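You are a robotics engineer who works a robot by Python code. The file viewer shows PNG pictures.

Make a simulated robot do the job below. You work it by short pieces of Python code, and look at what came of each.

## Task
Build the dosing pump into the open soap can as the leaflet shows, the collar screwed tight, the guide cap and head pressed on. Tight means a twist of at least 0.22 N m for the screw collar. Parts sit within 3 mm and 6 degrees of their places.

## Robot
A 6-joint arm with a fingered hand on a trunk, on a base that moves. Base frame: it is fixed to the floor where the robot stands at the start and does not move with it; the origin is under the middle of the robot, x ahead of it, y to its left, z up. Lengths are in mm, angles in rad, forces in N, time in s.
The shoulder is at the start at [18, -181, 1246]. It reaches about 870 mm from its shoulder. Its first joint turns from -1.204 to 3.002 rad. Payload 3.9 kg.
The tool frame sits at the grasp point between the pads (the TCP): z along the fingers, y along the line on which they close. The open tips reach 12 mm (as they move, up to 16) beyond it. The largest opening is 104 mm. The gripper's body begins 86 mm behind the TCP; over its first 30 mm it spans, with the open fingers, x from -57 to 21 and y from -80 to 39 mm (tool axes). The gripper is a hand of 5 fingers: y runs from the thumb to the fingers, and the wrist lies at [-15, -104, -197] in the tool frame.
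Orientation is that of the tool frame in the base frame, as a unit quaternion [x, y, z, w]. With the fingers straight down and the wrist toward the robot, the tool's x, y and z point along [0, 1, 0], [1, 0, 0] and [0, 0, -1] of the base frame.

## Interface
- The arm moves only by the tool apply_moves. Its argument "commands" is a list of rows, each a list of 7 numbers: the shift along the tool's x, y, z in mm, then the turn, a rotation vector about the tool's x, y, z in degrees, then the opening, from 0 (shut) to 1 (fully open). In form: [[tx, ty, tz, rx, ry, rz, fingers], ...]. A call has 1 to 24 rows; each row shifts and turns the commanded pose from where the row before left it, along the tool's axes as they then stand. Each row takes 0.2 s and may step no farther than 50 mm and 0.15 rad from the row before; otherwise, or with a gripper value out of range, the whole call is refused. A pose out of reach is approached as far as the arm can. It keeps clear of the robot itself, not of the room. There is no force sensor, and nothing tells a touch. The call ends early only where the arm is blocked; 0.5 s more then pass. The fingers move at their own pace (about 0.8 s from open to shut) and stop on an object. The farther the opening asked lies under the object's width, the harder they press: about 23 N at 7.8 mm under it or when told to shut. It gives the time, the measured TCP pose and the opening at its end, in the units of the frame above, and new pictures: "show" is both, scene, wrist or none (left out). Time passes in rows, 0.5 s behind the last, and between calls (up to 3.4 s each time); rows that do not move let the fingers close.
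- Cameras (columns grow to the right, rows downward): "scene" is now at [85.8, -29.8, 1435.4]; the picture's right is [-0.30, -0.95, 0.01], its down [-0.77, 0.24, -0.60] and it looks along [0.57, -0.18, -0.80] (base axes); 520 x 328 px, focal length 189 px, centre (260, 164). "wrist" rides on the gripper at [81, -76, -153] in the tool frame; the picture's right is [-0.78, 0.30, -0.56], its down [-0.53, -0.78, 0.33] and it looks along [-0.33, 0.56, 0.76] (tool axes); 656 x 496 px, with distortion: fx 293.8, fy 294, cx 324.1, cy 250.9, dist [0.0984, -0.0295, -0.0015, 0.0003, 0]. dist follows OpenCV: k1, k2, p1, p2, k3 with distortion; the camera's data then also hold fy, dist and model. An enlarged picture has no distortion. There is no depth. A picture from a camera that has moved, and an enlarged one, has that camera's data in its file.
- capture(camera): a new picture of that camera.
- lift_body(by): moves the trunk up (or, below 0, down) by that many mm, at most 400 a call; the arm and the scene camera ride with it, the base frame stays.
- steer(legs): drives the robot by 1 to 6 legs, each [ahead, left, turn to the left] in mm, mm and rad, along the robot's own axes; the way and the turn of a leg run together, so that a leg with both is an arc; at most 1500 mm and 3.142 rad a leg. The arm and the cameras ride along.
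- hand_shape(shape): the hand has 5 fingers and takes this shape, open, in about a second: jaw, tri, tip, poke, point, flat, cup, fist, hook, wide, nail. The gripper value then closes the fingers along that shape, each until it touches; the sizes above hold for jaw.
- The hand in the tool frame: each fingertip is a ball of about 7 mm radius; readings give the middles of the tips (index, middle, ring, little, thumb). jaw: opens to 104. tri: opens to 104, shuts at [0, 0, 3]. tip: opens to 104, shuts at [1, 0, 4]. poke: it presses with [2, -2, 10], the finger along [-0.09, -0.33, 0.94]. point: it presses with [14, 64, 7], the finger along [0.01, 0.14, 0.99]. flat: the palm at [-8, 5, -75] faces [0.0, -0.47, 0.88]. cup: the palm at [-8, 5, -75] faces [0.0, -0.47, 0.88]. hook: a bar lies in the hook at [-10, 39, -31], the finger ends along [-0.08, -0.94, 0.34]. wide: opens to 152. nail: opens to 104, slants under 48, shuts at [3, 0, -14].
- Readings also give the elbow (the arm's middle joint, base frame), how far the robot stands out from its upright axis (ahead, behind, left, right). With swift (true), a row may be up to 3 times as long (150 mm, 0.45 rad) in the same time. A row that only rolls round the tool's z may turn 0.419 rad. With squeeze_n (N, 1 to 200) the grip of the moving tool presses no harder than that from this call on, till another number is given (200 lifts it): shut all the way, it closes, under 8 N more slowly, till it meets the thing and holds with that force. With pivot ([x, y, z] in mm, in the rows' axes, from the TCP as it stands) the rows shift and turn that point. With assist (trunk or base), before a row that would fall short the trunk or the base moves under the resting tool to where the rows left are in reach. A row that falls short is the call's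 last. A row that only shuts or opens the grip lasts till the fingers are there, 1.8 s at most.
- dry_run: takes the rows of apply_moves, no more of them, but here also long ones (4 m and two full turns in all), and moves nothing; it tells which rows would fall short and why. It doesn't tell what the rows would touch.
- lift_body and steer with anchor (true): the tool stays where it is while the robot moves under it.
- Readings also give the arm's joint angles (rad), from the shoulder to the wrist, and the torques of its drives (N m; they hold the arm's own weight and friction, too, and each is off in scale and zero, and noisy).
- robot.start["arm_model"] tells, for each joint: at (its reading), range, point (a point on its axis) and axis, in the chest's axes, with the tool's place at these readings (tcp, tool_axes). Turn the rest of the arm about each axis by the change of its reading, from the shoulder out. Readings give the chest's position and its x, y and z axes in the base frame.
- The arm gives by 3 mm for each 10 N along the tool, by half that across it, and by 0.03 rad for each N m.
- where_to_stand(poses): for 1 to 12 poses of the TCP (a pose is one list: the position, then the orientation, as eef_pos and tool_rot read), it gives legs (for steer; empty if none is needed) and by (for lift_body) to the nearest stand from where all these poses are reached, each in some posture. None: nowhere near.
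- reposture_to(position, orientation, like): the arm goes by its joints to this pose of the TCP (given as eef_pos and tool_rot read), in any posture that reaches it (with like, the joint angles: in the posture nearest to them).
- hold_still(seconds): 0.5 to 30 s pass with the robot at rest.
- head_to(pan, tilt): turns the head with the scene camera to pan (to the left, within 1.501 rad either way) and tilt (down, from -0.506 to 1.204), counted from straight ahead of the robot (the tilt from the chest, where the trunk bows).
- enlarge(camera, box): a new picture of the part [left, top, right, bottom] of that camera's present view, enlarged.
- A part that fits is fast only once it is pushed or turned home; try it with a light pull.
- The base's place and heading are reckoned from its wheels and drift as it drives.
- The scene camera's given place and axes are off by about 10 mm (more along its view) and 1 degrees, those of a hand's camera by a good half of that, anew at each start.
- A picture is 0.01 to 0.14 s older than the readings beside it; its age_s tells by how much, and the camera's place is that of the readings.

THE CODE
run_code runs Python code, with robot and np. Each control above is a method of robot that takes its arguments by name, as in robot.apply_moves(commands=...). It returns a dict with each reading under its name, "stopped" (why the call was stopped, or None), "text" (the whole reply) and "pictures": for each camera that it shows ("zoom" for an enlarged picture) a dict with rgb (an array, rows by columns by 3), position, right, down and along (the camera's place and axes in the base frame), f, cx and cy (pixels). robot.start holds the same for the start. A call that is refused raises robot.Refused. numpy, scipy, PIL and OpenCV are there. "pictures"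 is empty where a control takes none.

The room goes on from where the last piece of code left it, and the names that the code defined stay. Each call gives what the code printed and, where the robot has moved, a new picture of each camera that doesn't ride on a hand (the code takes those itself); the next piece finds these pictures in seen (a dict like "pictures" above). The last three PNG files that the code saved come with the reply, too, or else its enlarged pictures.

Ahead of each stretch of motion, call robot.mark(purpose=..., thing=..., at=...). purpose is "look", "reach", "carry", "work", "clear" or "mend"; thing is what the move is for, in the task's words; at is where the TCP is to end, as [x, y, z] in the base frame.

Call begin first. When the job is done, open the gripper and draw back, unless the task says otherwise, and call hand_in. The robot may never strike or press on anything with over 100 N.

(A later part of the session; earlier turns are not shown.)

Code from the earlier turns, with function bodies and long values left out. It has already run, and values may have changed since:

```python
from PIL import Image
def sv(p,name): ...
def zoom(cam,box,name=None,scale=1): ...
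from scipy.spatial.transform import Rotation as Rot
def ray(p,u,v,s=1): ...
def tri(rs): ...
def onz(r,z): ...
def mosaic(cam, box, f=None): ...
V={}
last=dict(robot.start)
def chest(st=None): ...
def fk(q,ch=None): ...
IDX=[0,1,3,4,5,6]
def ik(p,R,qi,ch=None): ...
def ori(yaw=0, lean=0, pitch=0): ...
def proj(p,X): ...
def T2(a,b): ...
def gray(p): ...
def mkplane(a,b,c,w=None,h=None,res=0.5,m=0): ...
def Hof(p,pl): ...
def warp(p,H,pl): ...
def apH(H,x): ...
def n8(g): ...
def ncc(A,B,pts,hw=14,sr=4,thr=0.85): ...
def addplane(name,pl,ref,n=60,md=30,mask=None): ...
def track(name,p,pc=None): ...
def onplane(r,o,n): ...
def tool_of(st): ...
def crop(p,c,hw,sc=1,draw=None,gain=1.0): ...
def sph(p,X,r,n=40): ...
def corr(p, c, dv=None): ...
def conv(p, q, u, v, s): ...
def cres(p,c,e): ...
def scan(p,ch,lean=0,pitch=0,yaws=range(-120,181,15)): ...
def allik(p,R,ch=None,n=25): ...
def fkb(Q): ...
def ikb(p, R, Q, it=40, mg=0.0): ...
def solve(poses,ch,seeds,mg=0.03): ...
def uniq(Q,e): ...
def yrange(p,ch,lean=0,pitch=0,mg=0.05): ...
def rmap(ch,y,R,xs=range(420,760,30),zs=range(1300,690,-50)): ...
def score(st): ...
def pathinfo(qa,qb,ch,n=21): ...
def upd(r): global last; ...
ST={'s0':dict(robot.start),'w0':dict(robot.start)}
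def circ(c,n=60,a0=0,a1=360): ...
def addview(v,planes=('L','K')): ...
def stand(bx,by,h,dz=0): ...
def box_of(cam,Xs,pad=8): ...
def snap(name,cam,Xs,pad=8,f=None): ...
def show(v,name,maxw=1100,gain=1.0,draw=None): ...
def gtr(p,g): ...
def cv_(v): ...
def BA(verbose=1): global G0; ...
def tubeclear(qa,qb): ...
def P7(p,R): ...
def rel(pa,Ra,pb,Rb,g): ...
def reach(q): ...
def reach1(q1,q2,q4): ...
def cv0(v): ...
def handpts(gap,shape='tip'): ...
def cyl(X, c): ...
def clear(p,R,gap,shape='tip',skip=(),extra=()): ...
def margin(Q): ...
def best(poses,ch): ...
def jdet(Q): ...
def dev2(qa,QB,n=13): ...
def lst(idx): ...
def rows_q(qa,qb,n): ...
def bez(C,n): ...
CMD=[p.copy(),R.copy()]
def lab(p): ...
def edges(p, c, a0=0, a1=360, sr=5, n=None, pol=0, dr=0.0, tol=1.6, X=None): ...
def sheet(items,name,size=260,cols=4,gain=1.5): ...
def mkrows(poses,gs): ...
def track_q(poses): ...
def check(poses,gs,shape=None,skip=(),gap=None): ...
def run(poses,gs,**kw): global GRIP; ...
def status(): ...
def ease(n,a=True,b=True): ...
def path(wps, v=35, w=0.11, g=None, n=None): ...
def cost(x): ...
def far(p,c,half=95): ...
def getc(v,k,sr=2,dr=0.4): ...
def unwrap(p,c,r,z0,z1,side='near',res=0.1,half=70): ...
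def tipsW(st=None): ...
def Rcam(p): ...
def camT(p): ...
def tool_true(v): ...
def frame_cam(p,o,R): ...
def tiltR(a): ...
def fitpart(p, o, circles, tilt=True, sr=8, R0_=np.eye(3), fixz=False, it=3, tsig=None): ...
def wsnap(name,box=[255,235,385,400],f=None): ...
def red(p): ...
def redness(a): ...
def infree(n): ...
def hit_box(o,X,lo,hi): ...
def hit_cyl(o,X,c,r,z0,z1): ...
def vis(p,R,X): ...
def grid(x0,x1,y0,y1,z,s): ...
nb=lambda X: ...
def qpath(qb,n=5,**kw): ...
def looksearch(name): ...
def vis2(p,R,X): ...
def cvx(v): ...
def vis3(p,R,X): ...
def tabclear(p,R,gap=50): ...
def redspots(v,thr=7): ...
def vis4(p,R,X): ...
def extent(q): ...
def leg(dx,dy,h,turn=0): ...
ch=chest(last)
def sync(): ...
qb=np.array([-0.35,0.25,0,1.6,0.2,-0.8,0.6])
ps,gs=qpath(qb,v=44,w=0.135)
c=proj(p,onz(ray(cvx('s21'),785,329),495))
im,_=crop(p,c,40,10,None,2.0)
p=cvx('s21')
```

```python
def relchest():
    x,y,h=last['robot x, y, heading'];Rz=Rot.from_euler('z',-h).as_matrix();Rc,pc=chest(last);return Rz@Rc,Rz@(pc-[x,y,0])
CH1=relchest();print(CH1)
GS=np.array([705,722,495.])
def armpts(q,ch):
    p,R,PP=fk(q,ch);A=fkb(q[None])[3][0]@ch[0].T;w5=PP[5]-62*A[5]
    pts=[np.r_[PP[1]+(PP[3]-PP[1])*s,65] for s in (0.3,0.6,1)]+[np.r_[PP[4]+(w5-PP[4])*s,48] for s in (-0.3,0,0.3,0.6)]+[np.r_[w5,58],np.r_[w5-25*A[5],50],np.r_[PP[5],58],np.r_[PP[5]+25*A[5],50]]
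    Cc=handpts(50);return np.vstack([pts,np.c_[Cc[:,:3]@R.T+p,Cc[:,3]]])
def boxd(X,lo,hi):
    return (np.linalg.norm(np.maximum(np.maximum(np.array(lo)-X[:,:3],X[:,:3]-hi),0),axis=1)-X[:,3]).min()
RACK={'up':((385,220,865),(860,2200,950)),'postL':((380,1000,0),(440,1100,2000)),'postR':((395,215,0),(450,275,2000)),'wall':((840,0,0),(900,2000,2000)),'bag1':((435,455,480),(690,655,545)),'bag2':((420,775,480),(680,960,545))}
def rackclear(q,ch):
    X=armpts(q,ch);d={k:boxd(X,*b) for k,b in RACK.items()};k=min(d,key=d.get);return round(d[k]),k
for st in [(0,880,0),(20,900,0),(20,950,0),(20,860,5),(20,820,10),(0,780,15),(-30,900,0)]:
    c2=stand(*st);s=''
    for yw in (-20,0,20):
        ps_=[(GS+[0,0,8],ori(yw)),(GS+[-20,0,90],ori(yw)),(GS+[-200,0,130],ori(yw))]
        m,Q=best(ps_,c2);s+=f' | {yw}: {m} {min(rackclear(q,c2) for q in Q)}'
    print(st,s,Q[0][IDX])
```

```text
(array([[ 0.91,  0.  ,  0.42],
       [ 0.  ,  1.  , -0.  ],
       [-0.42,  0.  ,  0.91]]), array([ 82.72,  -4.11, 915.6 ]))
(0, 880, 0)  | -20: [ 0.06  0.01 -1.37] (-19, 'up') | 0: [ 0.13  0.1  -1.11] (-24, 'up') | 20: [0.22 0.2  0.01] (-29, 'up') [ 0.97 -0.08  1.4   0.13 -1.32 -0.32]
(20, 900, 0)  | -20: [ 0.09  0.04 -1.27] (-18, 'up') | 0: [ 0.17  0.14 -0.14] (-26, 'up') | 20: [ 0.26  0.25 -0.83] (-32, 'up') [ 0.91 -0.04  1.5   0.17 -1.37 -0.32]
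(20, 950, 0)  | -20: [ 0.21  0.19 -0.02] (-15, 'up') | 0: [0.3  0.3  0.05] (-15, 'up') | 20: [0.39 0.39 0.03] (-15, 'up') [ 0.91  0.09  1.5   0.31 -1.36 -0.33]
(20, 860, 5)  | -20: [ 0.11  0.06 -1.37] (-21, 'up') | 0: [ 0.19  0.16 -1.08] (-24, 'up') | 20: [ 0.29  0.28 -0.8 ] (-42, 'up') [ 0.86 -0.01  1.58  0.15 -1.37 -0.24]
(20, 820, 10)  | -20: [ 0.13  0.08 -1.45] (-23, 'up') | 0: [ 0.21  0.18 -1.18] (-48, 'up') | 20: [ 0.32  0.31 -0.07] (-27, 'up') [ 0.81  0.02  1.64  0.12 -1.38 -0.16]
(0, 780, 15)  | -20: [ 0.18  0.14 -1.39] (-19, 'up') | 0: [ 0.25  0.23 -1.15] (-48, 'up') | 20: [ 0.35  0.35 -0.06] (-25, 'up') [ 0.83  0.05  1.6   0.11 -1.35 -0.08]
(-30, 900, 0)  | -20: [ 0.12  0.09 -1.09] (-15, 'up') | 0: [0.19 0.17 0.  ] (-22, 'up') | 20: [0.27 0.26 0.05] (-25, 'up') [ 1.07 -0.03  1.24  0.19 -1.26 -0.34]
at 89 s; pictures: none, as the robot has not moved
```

```python
for st in [(-110,945,0),(-50,945,0),(0,945,0)]:
    c2=stand(*st);print(st)
    for p,o in [((330,715,600),(5,0,30)),((400,715,610),(5,0,30)),((450,718,610),(5,0,25)),((520,720,600),(5,0,20)),((600,722,590),(5,0,12)),((670,722,565),(5,0,4)),((705,722,503),(5,0,0))]:
        m,Q=best([(p,ori(*o))],c2);print('  ',p,o,m,Q[0][IDX],rackclear(Q[0],c2),(armpts(Q[0],c2)@[1,0,0,1]).max().round())
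```

```text
(-110, 945, 0)
   (330, 715, 600) (5, 0, 30) [-0.31] [-0.76  1.81  2.42 -0.89 -1.17  2.25] (100, 'bag2') 367.0
   (400, 715, 610) (5, 0, 30) [0.03] [ 0.14  0.17  2.48  0.11 -1.    0.07] (83, 'bag2') 437.0
   (450, 718, 610) (5, 0, 25) [0.17] [ 0.38  0.1   2.34  0.13 -1.2   0.01] (69, 'bag2') 488.0
   (520, 720, 600) (5, 0, 20) [0.29] [ 0.63  0.05  2.08  0.12 -1.27 -0.04] (60, 'up') 558.0
   (600, 722, 590) (5, 0, 12) [0.32] [ 0.92  0.02  1.68  0.09 -1.31 -0.07] (42, 'up') 639.0
   (670, 722, 565) (5, 0, 4) [0.31] [ 1.2   0.01  1.17  0.07 -1.22 -0.09] (49, 'up') 712.0
   (705, 722, 503) (5, 0, 0) [0.13] [ 1.41  0.01  0.58  0.07 -0.91 -0.12] (20, 'bag1') 750.0
(-50, 945, 0)
   (330, 715, 600) (5, 0, 30) [0.03] [-0.81  1.37  2.49 -1.08 -0.95  1.99] (100, 'bag2') 367.0
   (400, 715, 610) (5, 0, 30) [-0.28] [-0.7   1.78  2.43 -0.84 -1.12  2.2 ] (83, 'bag2') 437.0
   (450, 718, 610) (5, 0, 25) [-0.54] [-0.59  2.04  2.37 -0.6  -1.07  2.34] (69, 'bag2') 488.0
   (520, 720, 600) (5, 0, 20) [0.19] [ 0.46  0.07  2.28  0.12 -1.31 -0.02] (61, 'up') 558.0
   (600, 722, 590) (5, 0, 12) [0.33] [ 0.76  0.03  1.93  0.09 -1.4  -0.06] (43, 'up') 639.0
   (670, 722, 565) (5, 0, 4) [0.31] [ 1.01  0.01  1.51  0.07 -1.36 -0.08] (49, 'up') 712.0
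   (705, 722, 503) (5, 0, 0) [0.31] [ 1.12  0.01  1.13  0.07 -1.17 -0.1 ] (20, 'bag1') 750.0
(0, 945, 0)
   (330, 715, 600) (5, 0, 30) [-1.07] [-1.    1.37  2.51 -1.31 -1.04  2.09] (94, 'bag2') 372.0
   (400, 715, 610) (5, 0, 30) [0.01] [-0.74  1.4   2.5  -0.98 -0.95  1.94] (83, 'bag2') 437.0
   (450, 718, 610) (5, 0, 25) [-0.27] [-0.64  1.77  2.47 -0.69 -1.06  2.1 ] (69, 'bag2') 488.0
   (520, 720, 600) (5, 0, 20) [0.08] [ 0.31  0.09  2.44  0.12 -1.31  0.01] (61, 'up') 558.0
   (600, 722, 590) (5, 0, 12) [0.27] [ 0.63  0.04  2.12  0.1  -1.46 -0.05] (44, 'up') 639.0
   (670, 722, 565) (5, 0, 4) [0.32] [ 0.87  0.02  1.74  0.07 -1.45 -0.07] (50, 'bag2') 712.0
   (705, 722, 503) (5, 0, 0) [0.31] [ 0.95  0.01  1.42  0.06 -1.28 -0.09] (20, 'bag1') 750.0
at 89 s; pictures: none, as the robot has not moved
```

```python
RACK['shelf']=((385,220,430),(860,2200,492))
c2=stand(-90,945,0)
for pt in (20,35,50):
    print('pitch',pt,'x=250..500')
    for z in (620,580,540,500,450,400):
        xs=range(250,520,40);m,Q=best([((x,715,z),ori(5,0,pt)) for x in xs],c2)
        print(z,' '.join('%5.2f/%3d'%(a if q[1]<1 else -9,rackclear(q,c2)[0]) for a,q in zip(m,Q)))
```

```text
pitch 20 x=250..500
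620 -1.43/128 -1.38/ 88 -9.00/ 80 -9.00/ 95 -9.00/ 88  0.10/ 78  0.23/ 54
580 -9.00/123 -9.00/104 -9.00/ 85 -9.00/ 66  0.06/ 63  0.18/ 55  0.21/ 54
540 -1.20/117 -9.00/ 78 -9.00/ 54  0.06/ 48  0.16/ 27  0.21/ 27  0.20/ 27
500  0.02/ 98  0.05/ 59  0.09/ 21  0.07/  9  0.12/ -4  0.19/ -8  0.18/ -8
450  0.07/ 97  0.07/ 57  0.06/ 17  0.05/-11  0.08/-11  0.17/-15  0.17/-15
400  0.05/ 99  0.04/ 60  0.04/ 20  0.03/-11  0.08/-18  0.16/-18  0.16/-26
pitch 35 x=250..500
620 -9.00/168 -9.00/138 -9.00/116 -9.00/102  0.01/ 82  0.10/ 72  0.22/ 72
580 -9.00/142  0.14/116 -1.04/ 88  0.03/ 70  0.11/ 60  0.20/ 53  0.22/ 51
540  0.26/117  0.16/ 85  0.09/ 62  0.10/ 40  0.09/ 20  0.15/ 20  0.20/ 20
500  0.24/102  0.03/ 64  0.09/ 29  0.08/ 16  0.07/ -8  0.12/-11  0.19/-11
450 -0.14/100 -0.05/ 60  0.03/ 20  0.06/-10  0.05/-11  0.11/-14  0.18/-19
400 -0.36/101 -0.12/ 61 -0.05/ 23  0.00/-10  0.04/-13  0.08/-18  0.11/-26
pitch 50 x=250..500
620 -9.00/176 -9.00/145  0.23/118  0.20/ 96  0.12/ 76  0.13/ 69  0.22/ 68
580  0.29/150  0.31/121  0.32/ 88  0.17/ 62  0.07/ 54  0.09/ 51  0.19/ 48
540  0.33/125  0.36/ 94  0.28/ 69 -0.10/ 32 -0.02/ 14  0.04/ 14  0.08/ 14
500  0.16/109 -0.44/ 71 -0.35/ 37 -0.30/ 23 -0.10/ -8 -0.05/-12 -0.01/-12
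450 -0.65/105 -0.56/ 65 -0.49/ 25 -0.43/ -9 -0.39/-11 -0.12/-14 -0.09/-22
400 -0.77/105 -0.69/ 65 -0.63/ 26 -0.57/ -7 -0.53/-12 -0.50/-18 -0.49/-22
at 89 s; pictures: none, as the robot has not moved
```

```python
def fromrobot(p,R):
    x,y,h=last['robot x, y, heading'];Rz=Rot.from_euler('z',h).as_matrix();return Rz@np.array(p,float)+[x,y,0],Rz@R
robot.mark(purpose='mend',thing='gasket',at=[705,722,503])
r=upd(robot.hand_shape(shape='nail'));print(r['fingertips'],r['finger_gap'])
ch=chest(last);tg=fromrobot((530,-228,610),ori(5,0,25));m,Q=best([tg],ch);print(m,Q)
ps,gs=qpath(Q[0],v=44,w=0.135,g=0.46);ps[-1]=tg;print(np.array([a[0] for a in ps[::2]]).round())
t=robot.dry_run(commands=mkrows(ps,gs))['text'];print(t.split('\n')[0])
if 'every row' in t:
    run(ps,gs);print(last['fingertips'],last['stands out'])
    h=last['robot x, y, heading'][2]
    r=upd(robot.steer(legs=[leg(-130,10,h),[0,0,-h]]));sync();print(r['text'])
    r=upd(robot.head_to(pan=-0.3,tilt=0.2))
    V['w22']=mosaic('wrist',[0,0,656,496],f=588.);ST['w22']=last;show('w22','z2.png',1200,1.3);print(red(V['w22']))
    V['s22']=mosaic('scene',[0,0,520,328],f=567.);ST['s22']=last;show('s22','z1.png',1300,1.7);print(red(V['s22']))
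```

```text
[[-0.4, 57.3, 2.2], [-8.2, -2.7, -47.6], [-25.0, -6.8, -56.7], [-35.8, -8.3, -62.3], [-0.3, -58.5, 0.8]] 90.3
[0.08] [[ 0.28  0.13  0.    2.43  0.13 -1.19  0.03]]
elbow [[-342.0, 823.0, 598.0], [-271.0, 753.0, 571.0]]
[[-260.  542.  310.]
 [-223.  502.  344.]
 [-180.  451.  398.]
 [-143.  409.  463.]
 [-114.  377.  537.]
 [ -98.  361.  596.]]
would fall short: row 11, 12 (row 11: the arm would meet the robot's body; short by 9.0 mm and 0.017 rad; the last pose is in reach with the trunk moved by 150.0 mm; with assist the robot looks for a place from which the rows are in reach)
at 91 s; pictures: scene
```

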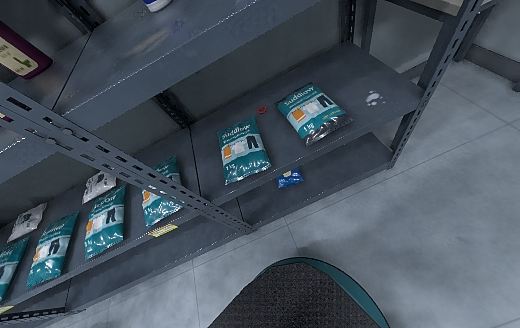

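```python
tg=fromrobot((590,-228,605),ori(5,0,22));m,Q=best([tg],ch);print(m,Q)
ps,gs=qpath(Q[0],v=44,w=0.135,g=0.5);ps[-1]=tg
t=robot.dry_run(commands=mkrows(ps,gs))['text'];print(t.split('\n')[0])
if 'every row' in t:
    run(ps,gs);print(last['fingertips'],last['stands out'])
    h=last['robot x, y, heading'][2]
    r=upd(robot.steer(legs=[leg(-185,10,h),[0,0,-h]]));sync();print(r['text'])
    r=upd(robot.head_to(pan=-0.3,tilt=0.2))
    V['w22']=mosaic('wrist',[0,0,656,496],f=588.);ST['w22']=last;show('w22','z2.png',1200,1.3);print(red(V['w22']))
    V['s22']=mosaic('scene',[0,0,520,328],f=567.);ST['s22']=last;show('s22','z1.png',1300,1.7);print(red(V['s22']))
```

```text
[0.21] [[ 0.5   0.09  0.    2.23  0.13 -1.26 -0.01]]
elbow [[-323.0, 796.0, 586.0], [-229.0, 694.0, 572.0]]
would fall short: row 11, 12, 13 (row 11: the arm would meet the robot's body; short by 36.0 mm and 0.07 rad; the last pose is in reach with the trunk moved by 150.0 mm; with assist the robot looks for a place from which the rows are in reach)
at 93 s; pictures: scene
```

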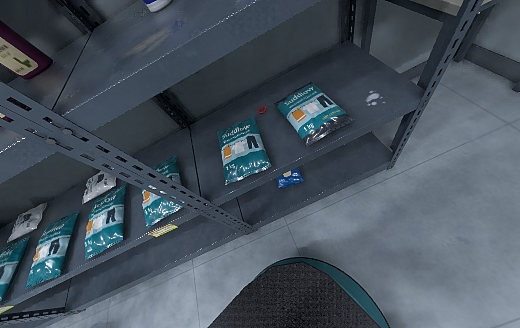

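```python
for lat,yw in [(-270,0),(-310,-5),(-350,-10)]:
    A=[fromrobot((x,lat,z),ori(yw,0,pt)) for x,z,pt in [(560,605,22),(660,590,12),(730,560,4),(765,503,0)]]
    m,Q=best(A,ch);ps,gs=qpath(Q[0],v=60,w=0.2,g=0.5)
    pl=ps[1::2]+A
    print(lat,m,Q[:,1],robot.dry_run(commands=mkrows(pl,[.5]*len(pl)))['text'].split('\n')[0],len(pl))
```

```text
elbow [[-359.0, 797.0, 600.0], [-307.0, 705.0, 582.0]]
-270 [0.2  0.46 0.4  0.38] [0.29 0.16 0.1  0.08] every row is in reach 10
elbow [[-385.0, 788.0, 612.0], [-362.0, 694.0, 603.0]]
-310 [0.24 0.56 0.48 0.44] [0.47 0.26 0.18 0.14] every row is in reach 9
elbow [[-410.0, 779.0, 626.0], [-411.0, 684.0, 634.0]]
-350 [0.28 0.65 0.54 0.49] [0.64 0.35 0.24 0.2 ] every row is in reach 9
at 96 s; pictures: scene
```

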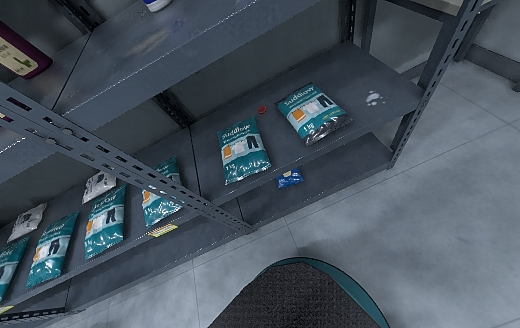

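```python
tg=fromrobot((565,-300,605),ori(-3,0,22));m,Q=best([tg],ch);print(m,Q)
ps,gs=qpath(Q[0],v=44,w=0.135,g=0.5);ps[-1]=tg
t=robot.dry_run(commands=mkrows(ps,gs))['text'];print(t.split('\n')[0])
if 'every row' in t:
    run(ps,gs);print(last['fingertips'],last['stands out'])
    h=last['robot x, y, heading'][2]
    r=upd(robot.steer(legs=[leg(-165,87,h),[0,0,-h]]));sync();print(r['text'])
    r=upd(robot.head_to(pan=-0.35,tilt=0.2))
    V['w22']=mosaic('wrist',[0,0,656,496],f=588.);ST['w22']=last;show('w22','z2.png',1200,1.3);print(red(V['w22']))
    V['s22']=mosaic('scene',[0,0,520,328],f=567.);ST['s22']=last;show('s22','z1.png',1300,1.7);print(red(V['s22']))
```

```text
[0.24] [[ 0.35  0.43  0.    2.27  0.16 -1.14  0.35]]
elbow [[-379.0, 788.0, 608.0], [-348.0, 692.0, 597.0]]
every row is in reach
t 101.7 tcp [-151.5  298.9  607.8] err [-5.2  2.4  2.8] roterr [-0.08  0.05  0.03] gap 52.6 tips [0.6, 32.7, -10.7] [-8.2, -2.7, -47.6] [-0.5, -34.7, -11.7] 
  q [0.34, 0.438, 0.0, 2.29, 0.154, -1.147, 0.36] tq [6.02, 7.1, -0.09, 8.18, -0.68, 1.42, -0.09] chest [-75.9, 857.1, 916.2]
[[0.6, 32.7, -10.7], [-8.2, -2.7, -47.6], [-25.1, -7.3, -55.2], [-35.8, -8.3, -62.3], [-0.5, -34.7, -11.7]] [612.0, 311.0, 284.0, 392.0]
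time_s: 106.1
eef_pos: [279.6, 704.2, 606.8]
tool_rot: [0.721, 0.666, 0.13, 0.14]
finger_gap: 52.6
shape: nail
fingertips: [[1.0, 33.0, -11.3], [-8.2, -2.7, -47.6], [-25.1, -7.3, -55.2], [-35.8, -8.3, -62.3], [-0.5, -34.7, -11.7]]
joint angles: [0.34, 0.436, 0.0, 2.29, 0.154, -1.148, 0.358]
joint torques: [6.08, 7.68, -0.14, 8.13, -0.64, 1.51, -0.09]
elbow: [-163.9, 697.2, 598.6]
trunk travel left (down, up): [-46.0, 412.0]
robot x, y, heading: [-273.6, 1024.1, -0.029]
stands out: [612.0, 320.0, 289.0, 392.0]
chest position: [-189.7, 1015.4, 915.9]
chest axes: [[0.9043, -0.0241, -0.4263], [0.0279, 0.9996, 0.0026], [0.426, -0.0142, 0.9046]]
head pan, tilt: [0.848, 0.75]
w22 scale 0.963855421686747
[(715, array([548., 304.]))]
s22 scale 0.834403080872914
[(255, array([752., 535.])), (9, array([329., 810.])), (17, array([299., 816.])), (20, array([282., 821.])), (68, array([263., 825.])), (45, array([224., 833.]))]
at 108 s; pictures: scene, z2.png, z1.png
```

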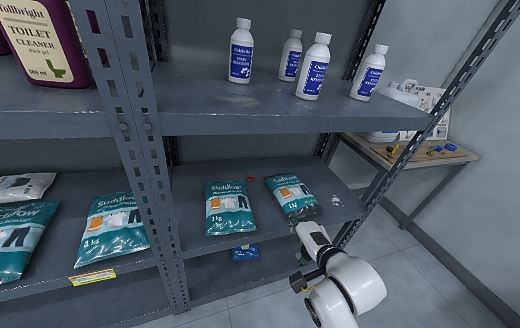

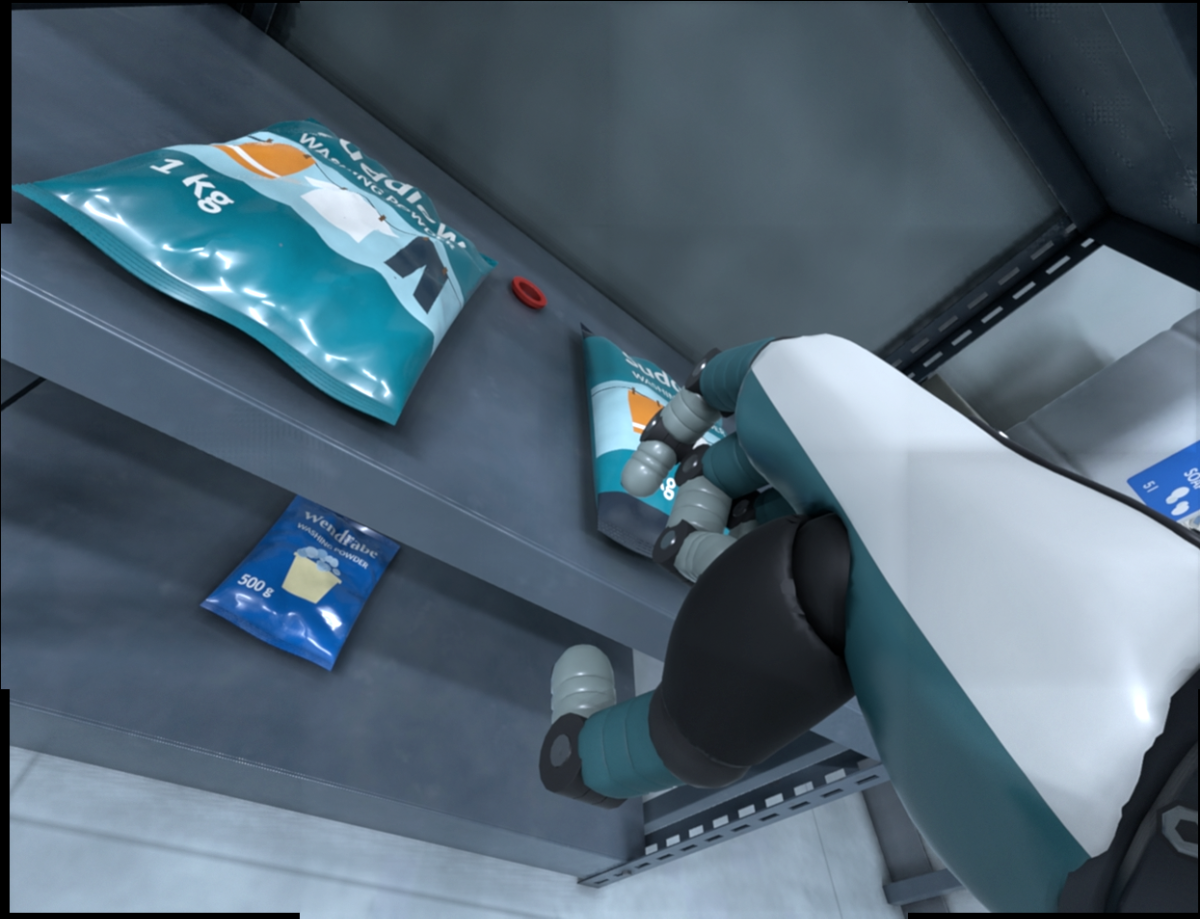

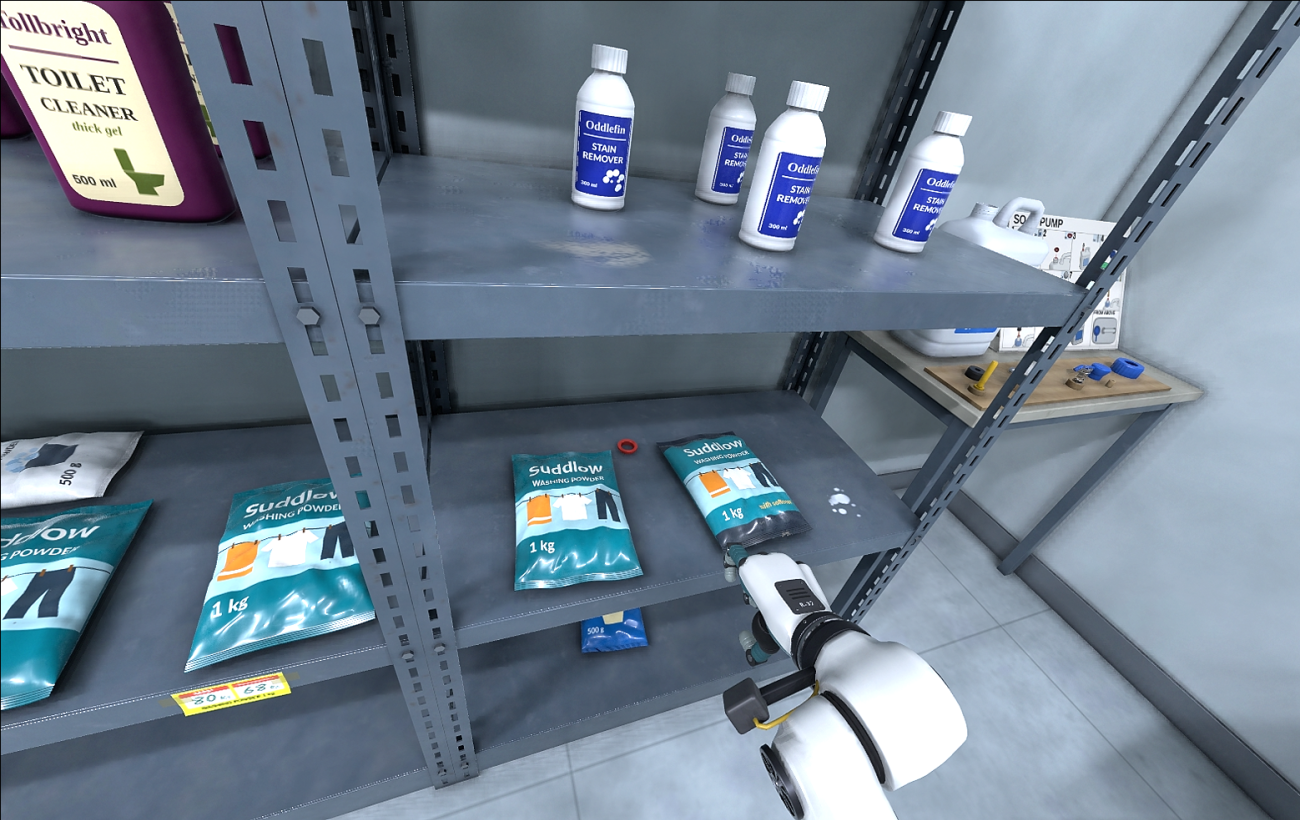

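```python
ws,ss_=0.963855421686747,0.834403080872914
def T22(a,b): return tri([ray(cvx('s22'),a[0]/ss_,a[1]/ss_),ray(cvx('w22'),b[0]/ws,b[1]/ws)])
for n,a,b in [('gasket',(627,445.5),(529,292)),('b2FR',(643,574),(394,425)),('b2FL',(516,591),(12,187)),('b2BR',(611,451),(497,264)),('b1BL',(656,444),(582,323)),('b1FL',(726,551),(599,529)),('b2 trousers',(606,505),(424,272)),('b2 1kg',(543,546),(196,190)),('b2shirt',(572,505),(350,208)),('b1orange',(714,482),(645,410)),('blue FR',(648,646),(332,670))]:
    x,e=T22(a,b);print(n,x,np.round(e,1))
p=cvx('s22')
for u in [(470,635),(900,537)]: print('edge',onz(ray(p,u[0]/ss_,u[1]/ss_),510))
for u in [(700,335),(700,290),(420,338)]: print('beam',onplane(ray(p,u[0]/ss_,u[1]/ss_),np.array([380,0,0]),np.array([1,0,0])))
V['w22b']=mosaic('wrist',[240,125,348,207]);ST['w22b']=last;show('w22b','z1.png',1000,2.0)
```

```text
gasket [688.14 703.42 504.51] [0.5 0.5]
b2FR [400.2  764.94 519.05] [0.4 0.4]
b2FL [411.63 937.12 520.62] [0.4 0.4]
b2BR [661.5  744.12 518.84] [0.8 0.8]
b1BL [670.35 650.46 517.6 ] [0.9 0.9]
b1FL [415.33 624.3  513.28] [1.5 1.5]
b2 trousers [515.34 791.7  542.91] [0.4 0.4]
b2 1kg [462.   896.13 536.72] [0.9 0.9]
b2shirt [520.57 844.09 547.56] [0.2 0.2]
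b1orange [527.66 603.86 547.72] [3.2 3.2]
blue FR [487.25 663.56 111.99] [1.1 1.1]
edge [370.64 995.51 510.  ]
edge [379.4  298.38 510.  ]
beam [380.   775.69 909.12]
beam [380.   785.69 951.6 ]
beam [ 380.   1003.61  910.54]
w22b scale 1
at 108 s; pictures: z1.png
```

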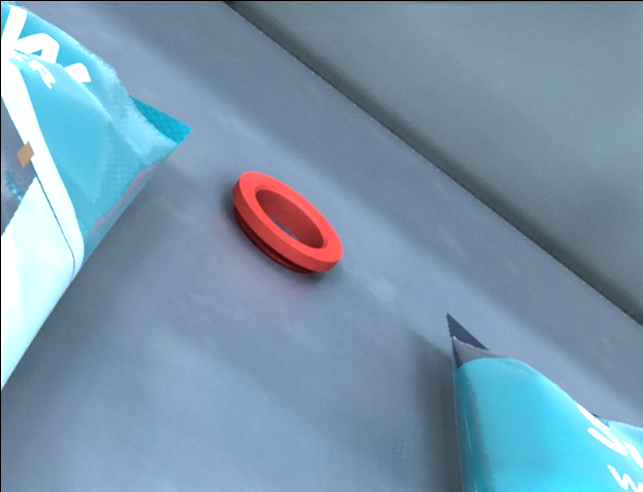

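```python
RACK={'up':((370,200,905),(860,2200,955)),'postL':((355,985,0),(420,1090,2000)),'postR':((380,200,0),(440,260,2000)),'wall':((815,0,0),(900,2000,2000)),'bag1':((430,445,480),(640,635,550)),'bag1e':((410,445,480),(675,650,525)),'bag2':((420,765,480),(630,940,550)),'bag2e':((400,744,480),(665,940,522)),'shelf':((370,200,450),(860,2200,497))}
GS=np.array([688.1,703.4,504.5])
r=upd(robot.steer(legs=[[205,0,0]]));sync();print(last['robot x, y, heading'],last['eef_pos'],last['stands out'])
p=wsnap('w23',[200,130,340,270]);rs=red(V['w23']);print(rs)
c=max(rs,key=lambda a:a[0])[1];print(onz(ray(p,*c),502.5),tri([ray(p,*c),ray(cvx('w22'),548.5,303.5)]))
ch=chest(last)
ps,gs=path([(GS+[-110,0,100],ori(-3,0,12)),(GS+[-15,0,62],ori(-3,0,0))],v=28,g=0.46)
Q,e=track_q(ps);print(e.max(),margin(Q).min(),min(rackclear(q,ch) for q in Q),robot.dry_run(commands=mkrows(ps,gs))['text'].split('\n')[0])
```

```text
[-69.7, 1013.4, -0.033] [481.8, 693.7, 607.1] [611.0, 316.0, 289.0, 393.0]
[(14649, array([396., 552.]))]
[687.04 701.64 502.5 ] (array([678.98, 704.49, 507.61]), [np.float64(0.8769217978471577), np.float64(0.8769217978472)])
5.214780522112679e-13 0.2522881729794557 (49, 'bag2e') every row is in reach
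at 110 s; pictures: scene, 711_zoom.png, 712_zoom.png, 713_zoom.png
```

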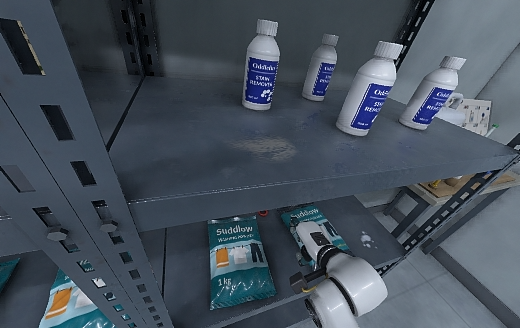

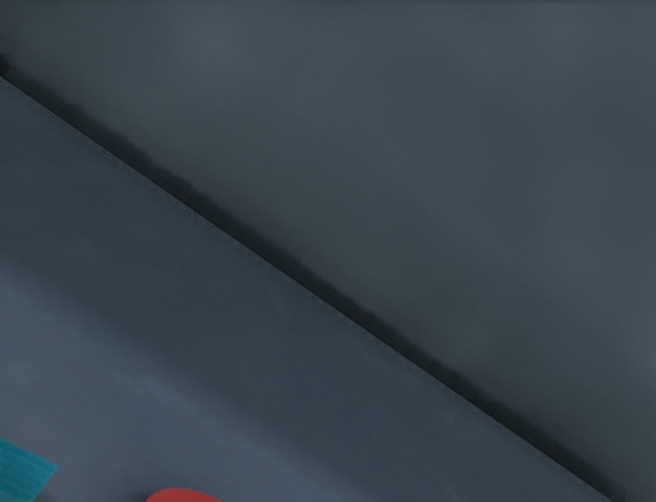

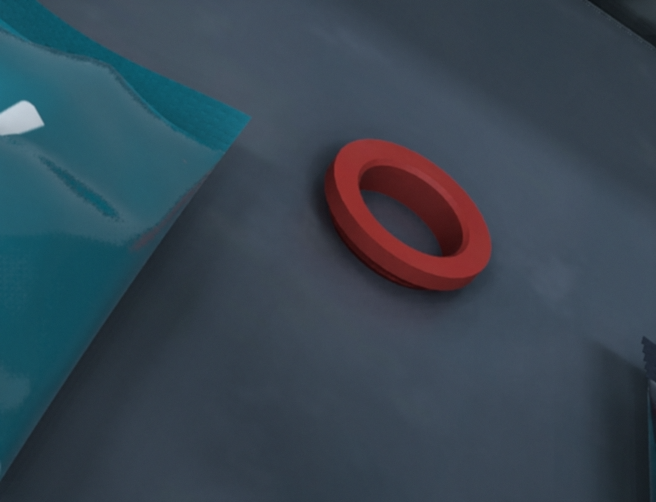

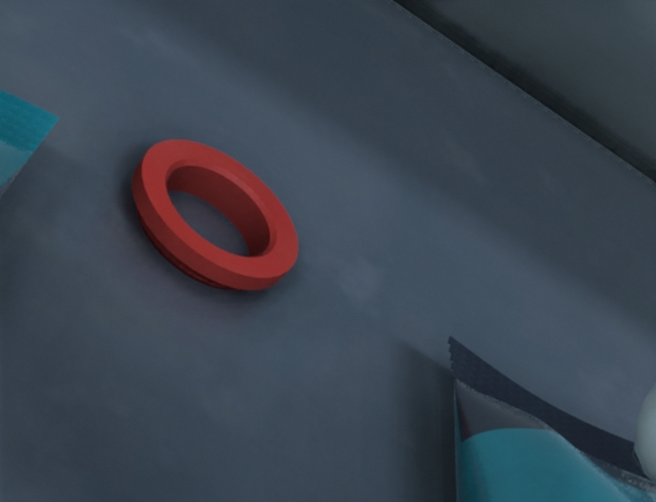

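```python
robot.mark(purpose='mend',thing='gasket',at=[686,703,497])
run(ps,gs);print(last['fingertips'])
p=wsnap('w24',[215,215,405,420]);rs=red(V['w24']);c=max(rs,key=lambda a:a[0])[1]
GC0=[(0,19.05,-90,90,0),(-0.95,12.58,-100,100,1),(-0.95,12.58,110,250,0)]
X=onz(ray(p,*c),503)+[0,0,1.5]
for sr in (14,4): X,R,e,rms=fitpart(p,X,GC0,sr=sr,tilt=False)
print(X,rms);T=tipsW()
show('w24','z1.png',1100,1.8,[(e,(255,255,0)),(sph(p,T[0],6.5),(0,255,255)),(sph(p,T[4],7.4),(0,255,255))])
```

```text
t 112.4 tcp [675.5 704.1 565.8] err [ 2.4  0.7 -0.7] roterr [ 0.01  0.32 -0.08] gap 47.9 tips [1.2, 31.0, -13.9] [-9.6, -4.0, -46.8] [1.3, -31.8, -13.8] 
  q [1.164, 0.115, 0.0, 1.255, 0.103, -1.339, -0.019] tq [16.92, 2.55, 0.08, 9.55, -0.58, 1.23, -0.09] chest [16.6, 1007.3, 917.0]
[[1.2, 31.0, -13.9], [-9.6, -4.0, -46.8], [-24.9, -7.1, -55.7], [-35.8, -8.3, -62.3], [1.3, -31.8, -13.8]]
[684.04 702.67 507.45] 0.1692873422980696
w24 scale 0.9068425391591096
at 112 s; pictures: scene, z1.png
```

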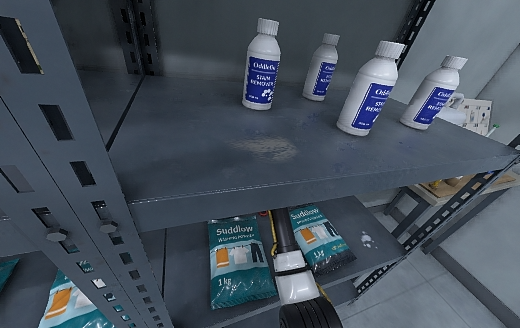

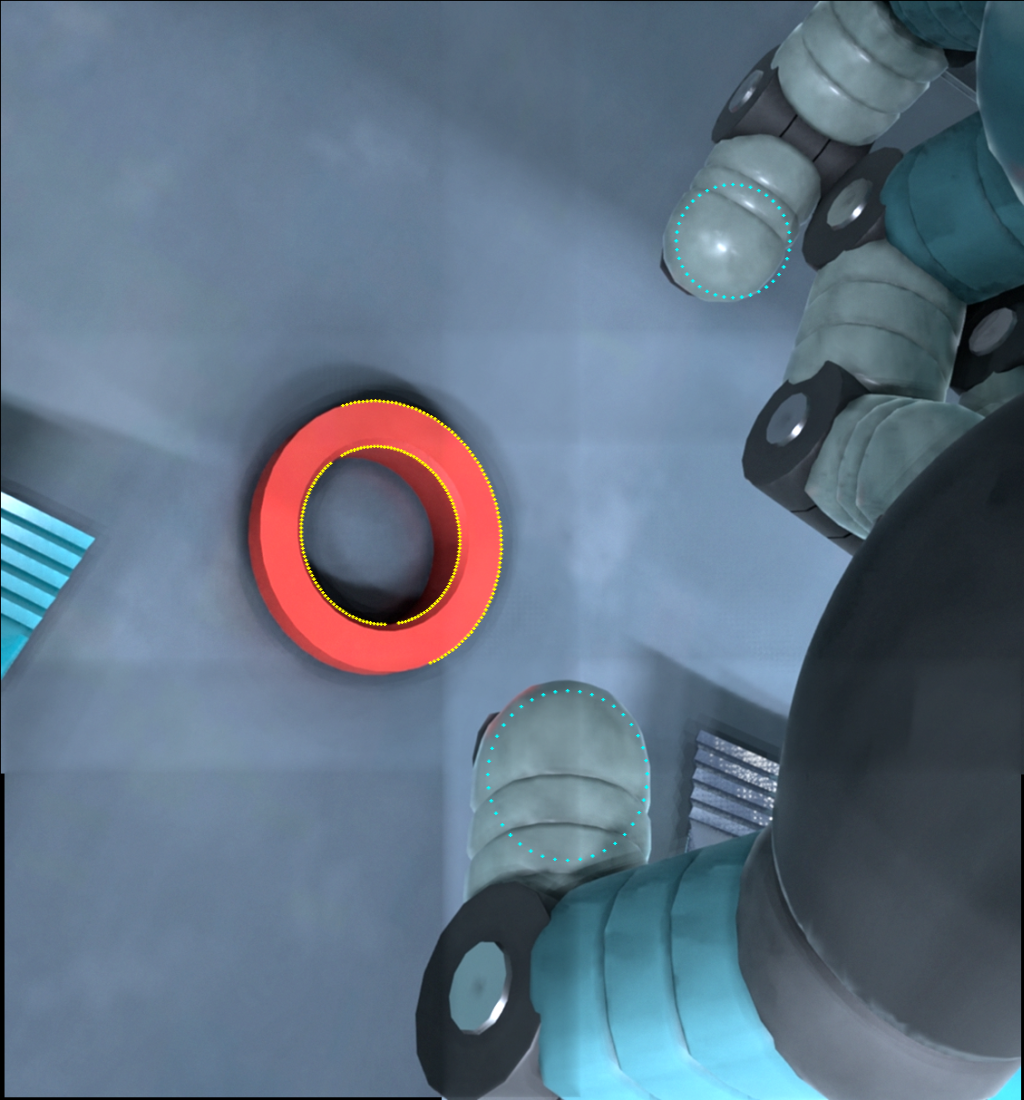

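```python
G24=X.copy();MT=np.array([1.2,-0.4,-13.85]);Rg=ori(10,0)
err=tool_of(last)[0]-CMD[0]
pg=np.r_[G24[:2],G24[2]-8.3+9.0]-Rg@MT-err*[0.8,0.5,0.5];print(pg)
ps,gs=path([(pg+[0,0,25],Rg),(pg,Rg)],v=14,g=0.46)
Q,e=track_q(ps);print(margin(Q).min(),robot.dry_run(commands=mkrows(ps,gs))['text'].split('\n')[0])
run(ps,gs)
def gfit(name,X,circles=None,tilt=False,box=[255,225,395,420]):
    p=wsnap(name,box)
    for sr in (14,4): X,R,e,rms=fitpart(p,X,circles or GC0,sr=sr,tilt=tilt)
    pt,Rt=tool_true(name);T=tipsW();print('gasket',X,'tool',Rt.T@(X-pt),'axis',R[:,2],'rms %.2f'%rms,'midtip',T[[0,4]].mean(0))
    show(name,'z1.png',1100,1.8,[(e,(255,255,0)),(sph(p,T[0],6.5),(0,255,255)),(sph(p,T[4],7.4),(0,255,255))]);return X,R
X,R=gfit('w25',G24)
```

```text
[682.72 701.2  494.65]
0.4303477001140655 every row is in reach
t 114.4 tcp [684.8 700.6 493.5] err [ 2.08 -0.6  -1.15] roterr [-0.01  0.16 -0.34] gap 47.3 tips [1.2, 31.0, -13.9] [-9.6, -4.0, -46.8] [1.3, -31.8, -13.8] 
  q [1.182, 0.152, 0.0, 1.011, 0.298, -1.138, -0.309] tq [17.42, 3.78, -0.26, 8.73, -0.37, 1.16, -0.15] chest [16.5, 1007.2, 917.1]
gasket [682.93 702.13 507.67] tool [  1.94   0.43 -13.52] axis [0. 0. 1.] rms 1.32 midtip [684.24 701.77 507.35]
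w25 scale 0.9523809523809523
at 114 s; pictures: scene, z1.png
```

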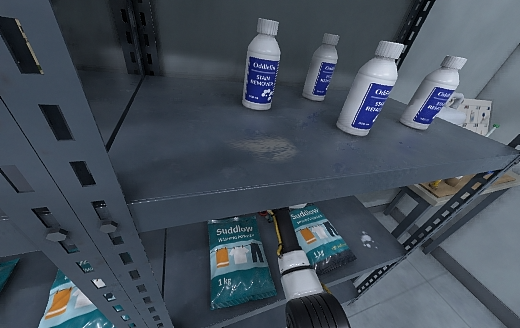

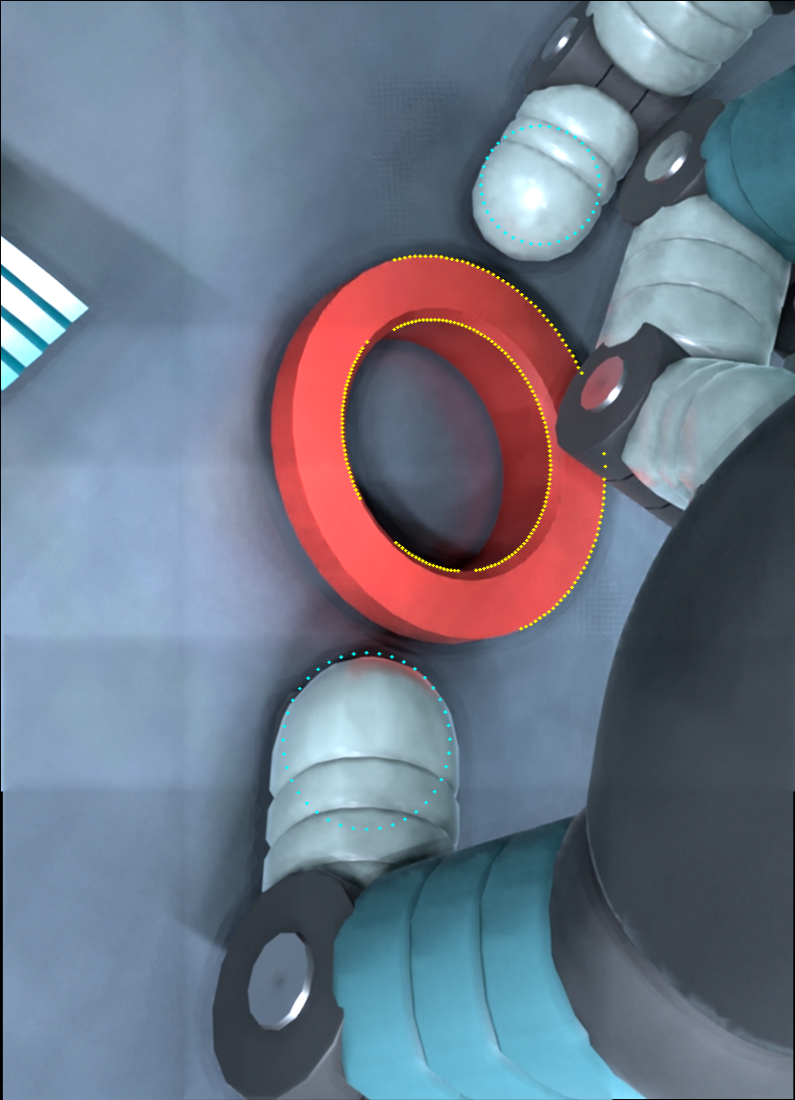

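```python
P=(CMD[0]+[0,0.3,-2.2],CMD[1])
run([P,P],[0.46,0.46])
run([P,P,P,P,P],[0,0,0,0,0],squeeze_n=5)
GC1=[(0,19.05,-90,-45,0),(0,19.05,45,90,0),(-0.95,12.58,-100,-15,1),(-0.95,12.58,25,100,1),(-0.95,12.58,110,250,0),(0,19.05,130,215,0)]
X,R=gfit('w26',X,GC1,True)
```

```text
t 115.0 tcp [684.2 700.  494.1] err [ 1.48 -1.5   1.65] roterr [-0.18  0.15  0.14] gap 47.5 tips [1.2, 31.0, -13.9] [-9.6, -4.0, -46.8] [1.3, -31.8, -13.8] 
  q [1.185, 0.152, 0.0, 1.0, 0.304, -1.133, -0.319] tq [16.07, 3.47, 0.08, 7.84, -0.29, 0.87, -0.15] chest [15.1, 1007.9, 916.7]
t 116.5 tcp [684.3 700.9 492.8] err [ 1.58 -0.6   0.35] roterr [-0.01  0.16  0.23] gap 32.8 tips [1.9, 23.0, -14.1] [-9.3, -3.1, -52.3] [0.8, -24.3, -15.1] 
  q [1.183, 0.152, 0.0, 1.002, 0.305, -1.133, -0.319] tq [15.7, 3.62, -0.36, 7.74, -0.44, 0.38, -0.18] chest [15.3, 1007.9, 916.6]
gasket [683.05 703.71 508.59] tool [  2.64  -0.4  -14.91] axis [-0.09  0.07  0.99] rms 1.12 midtip [683.46 702.12 507.4 ]
w26 scale 0.9523809523809523
at 117 s; pictures: scene, z1.png
```

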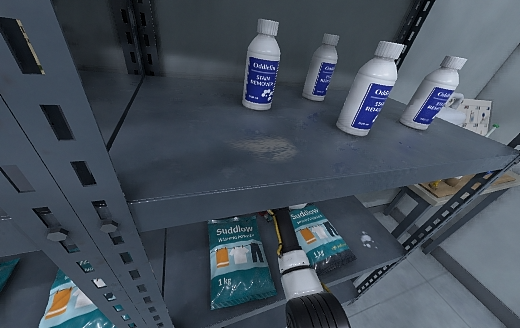

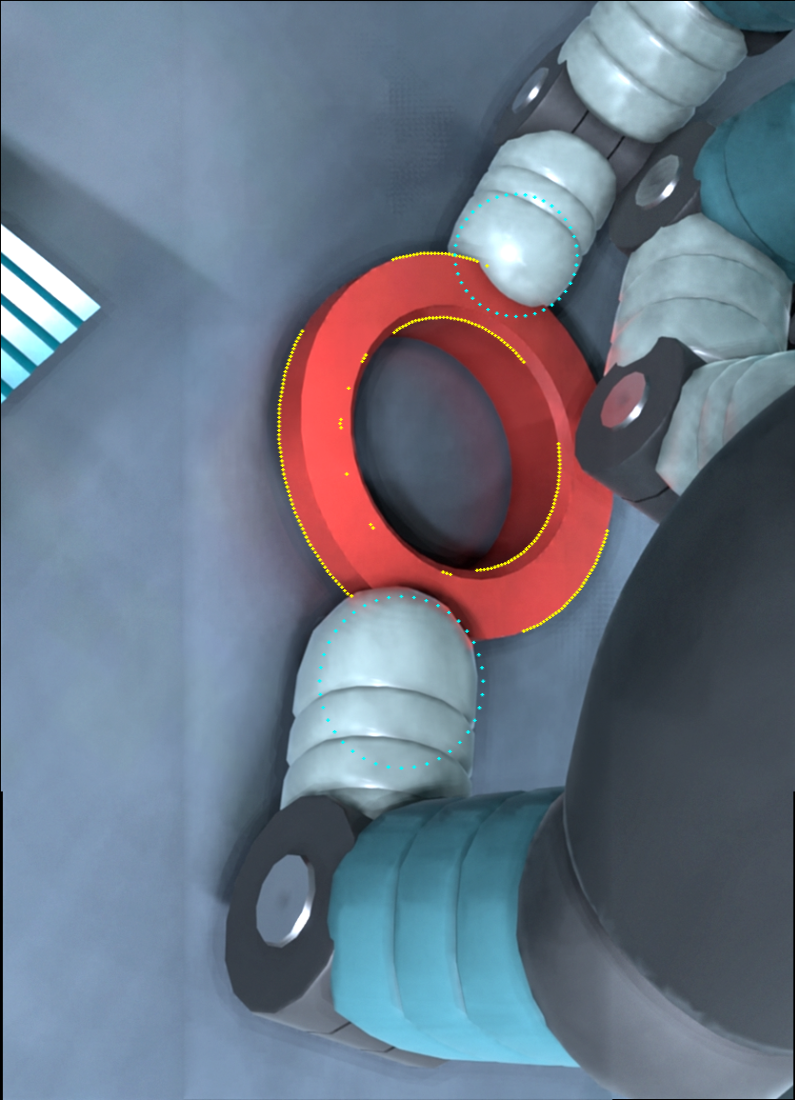

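```python
GC1=[(0,19.05,-95,-50,0),(0,19.05,50,90,0),(-0.95,12.58,-100,-15,1),(-0.95,12.58,25,100,1),(0,13.5,130,230,0)]
GC1=[(0,19.05,-95,-50,0),(0,19.05,50,90,0),(-0.95,12.58,-100,-15,1),(-0.95,12.58,25,100,1),(-0.95,12.58,110,250,-1)]
p=cv_('w26');pt,Rt=tool_true('w26');X=pt+Rt@[2,0,-14.3]
for sr in (10,3): X,R,e,rms=fitpart(p,X,GC1,sr=sr)
print(Rt.T@(X-pt),R[:,2],rms);gT=Rt.T@(X-pt)
p0=CMD[0].copy();run([(p0+[0,0,z],CMD[1]) for z in (3,7,11)],[0,0,0])
pt,Rt=tool_of(last);X,R=gfit('w27',pt+Rt@gT,GC1,True)
upd(robot.hold_still(seconds=6));status()
pt,Rt=tool_of(last);X,R=gfit('w28',X,GC1,True)
```

```text
[  1.24   0.91 -14.23] [ 0.02 -0.01  1.  ] 0.6565398349709864
t 118.4 tcp [684.8 701.1 503.2] err [ 2.08 -0.4  -0.25] roterr [-0.1   0.24  0.23] gap 32.0 tips [1.9, 23.0, -14.1] [-8.7, -2.0, -57.6] [0.8, -24.3, -15.1] 
  q [1.187, 0.154, 0.0, 1.033, 0.302, -1.168, -0.311] tq [17.95, 3.11, -0.2, 9.52, -0.42, 0.96, -0.14] chest [16.9, 1006.6, 915.3]
gasket [685.84 703.62 518.08] tool [  1.15   1.05 -13.55] axis [ 0.01 -0.    1.  ] rms 0.73 midtip [683.98 702.34 517.8 ]
w27 scale 0.9523809523809523
t 124.4 tcp [684.7 701.  503. ] err [ 1.98 -0.5  -0.45] roterr [-0.1   0.24  0.23] gap 32.0 tips [1.9, 23.0, -14.1] [-8.7, -2.0, -57.6] [0.8, -24.3, -15.1] 
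  q [1.187, 0.154, 0.0, 1.033, 0.302, -1.166, -0.311] tq [17.39, 3.53, -0.1, 9.6, -0.41, 0.99, -0.11] chest [16.9, 1006.6, 915.3]
gasket [685.84 703.52 517.87] tool [  1.14   1.06 -13.54] axis [ 0.01 -0.    1.  ] rms 0.76 midtip [683.88 702.24 517.6 ]
w28 scale 0.9523809523809523
at 124 s; pictures: scene, z1.png
```

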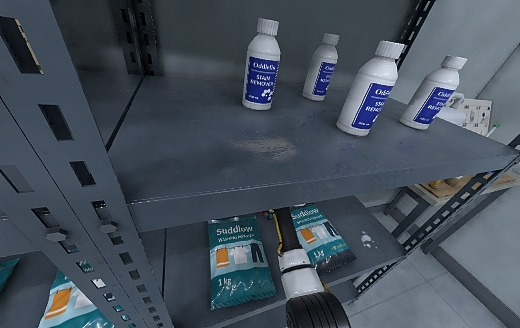

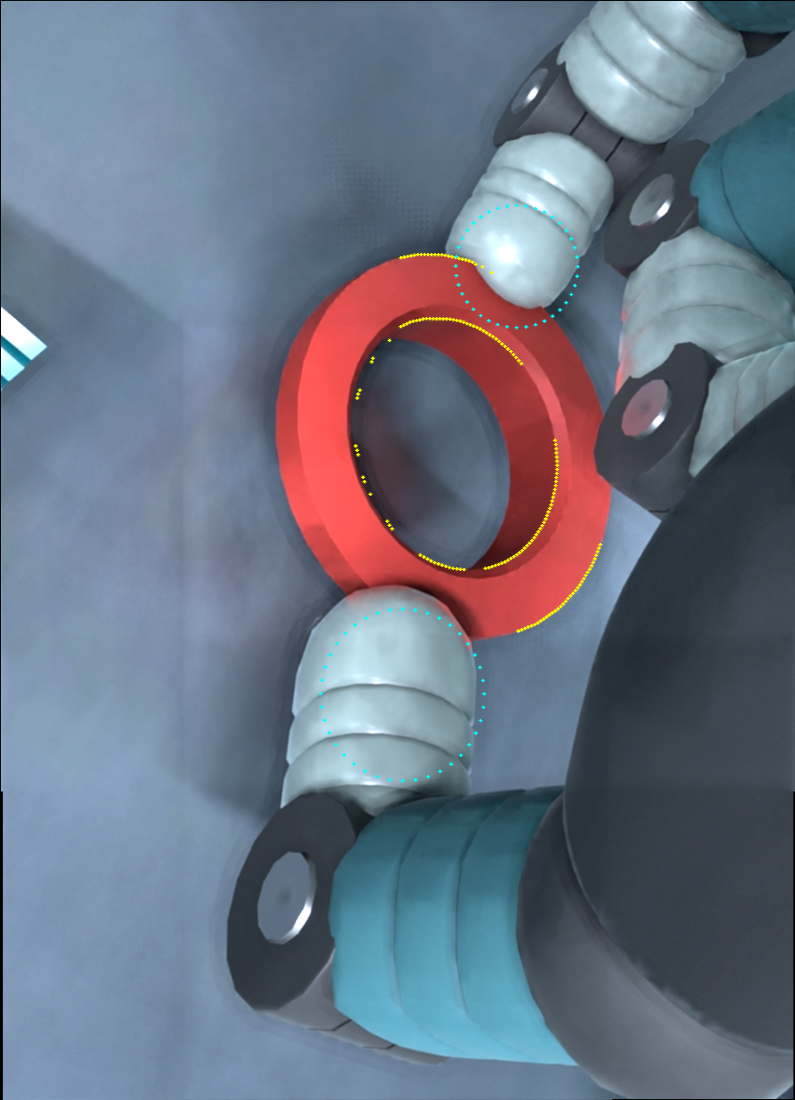

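```python
robot.mark(purpose='mend',thing='gasket',at=[260,700,605])
p0=CMD[0].copy();ch=chest(last)
ps,gs=path([(p0+[0,0,25],CMD[1]),(p0+[-20,0,65],ori(6,0,0)),(p0+[-110,-3,95],ori(0,0,8)),(p0+[-170,-6,100],ori(-3,0,14))],v=20,g=0)
Q,e=track_q(ps);t=robot.dry_run(commands=mkrows(ps,gs))['text'].split('\n')[0];print(e.max(),margin(Q).min(),[rackclear(q,ch) for q in Q[3::3]],t)
if 'every row' in t:
    run(ps,gs)
    pt,Rt=tool_of(last);p=wsnap('w29',[255,225,395,420]);pt,Rt=tool_true('w29')
    def inhand(p,v,oT,circles,RT=np.diag([1.,-1,-1]),tilt=True):
        pt,Rt=tool_true(v);X=pt+Rt@oT;R=Rt@RT
        for sr in (8,3): X,R,e,rms=fitpart(p,X,circles,sr=sr,R0_=R,tilt=tilt)
        print('in tool',Rt.T@(X-pt),'axis in tool',Rt.T@R[:,2],'rms %.2f'%rms);return Rt.T@(X-pt),Rt.T@R,e
    gT,RT,e=inhand(p,'w29',gT,GC1);show('w29','z1.png',700,1.8,[(e,(255,255,0))])
    if last['finger_gap']>28:
        r=upd(robot.steer(legs=[[-250,0,0]]));sync();print(last['robot x, y, heading'],last['eef_pos'],last['finger_gap'])
```

```text
4.816857405425808e-13 0.341565535344901 [(49, 'bag1e'), (64, 'bag1'), (68, 'bag1'), (68, 'bag1')] every row is in reach
t 127.5 tcp [513.2 696.5 604.1] err [0.48 1.   0.65] roterr [0.02 0.35 0.23] gap 32.0 tips [1.9, 23.0, -14.1] [-8.7, -2.0, -57.6] [0.8, -24.3, -15.1] 
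  q [0.555, 0.361, 0.0, 2.168, 0.248, -1.374, 0.215] tq [8.99, 6.67, -0.23, 7.98, -0.49, 1.2, -0.09] chest [15.3, 1006.8, 916.8]
in tool [  1.3    0.94 -13.54] axis in tool [ 0.02  0.   -1.  ] rms 0.36
w29 scale 0.6060606060606061
[-323.2, 1018.4, -0.033] [261.9, 706.9, 602.3] 32.0
at 130 s; pictures: scene, z1.png
```

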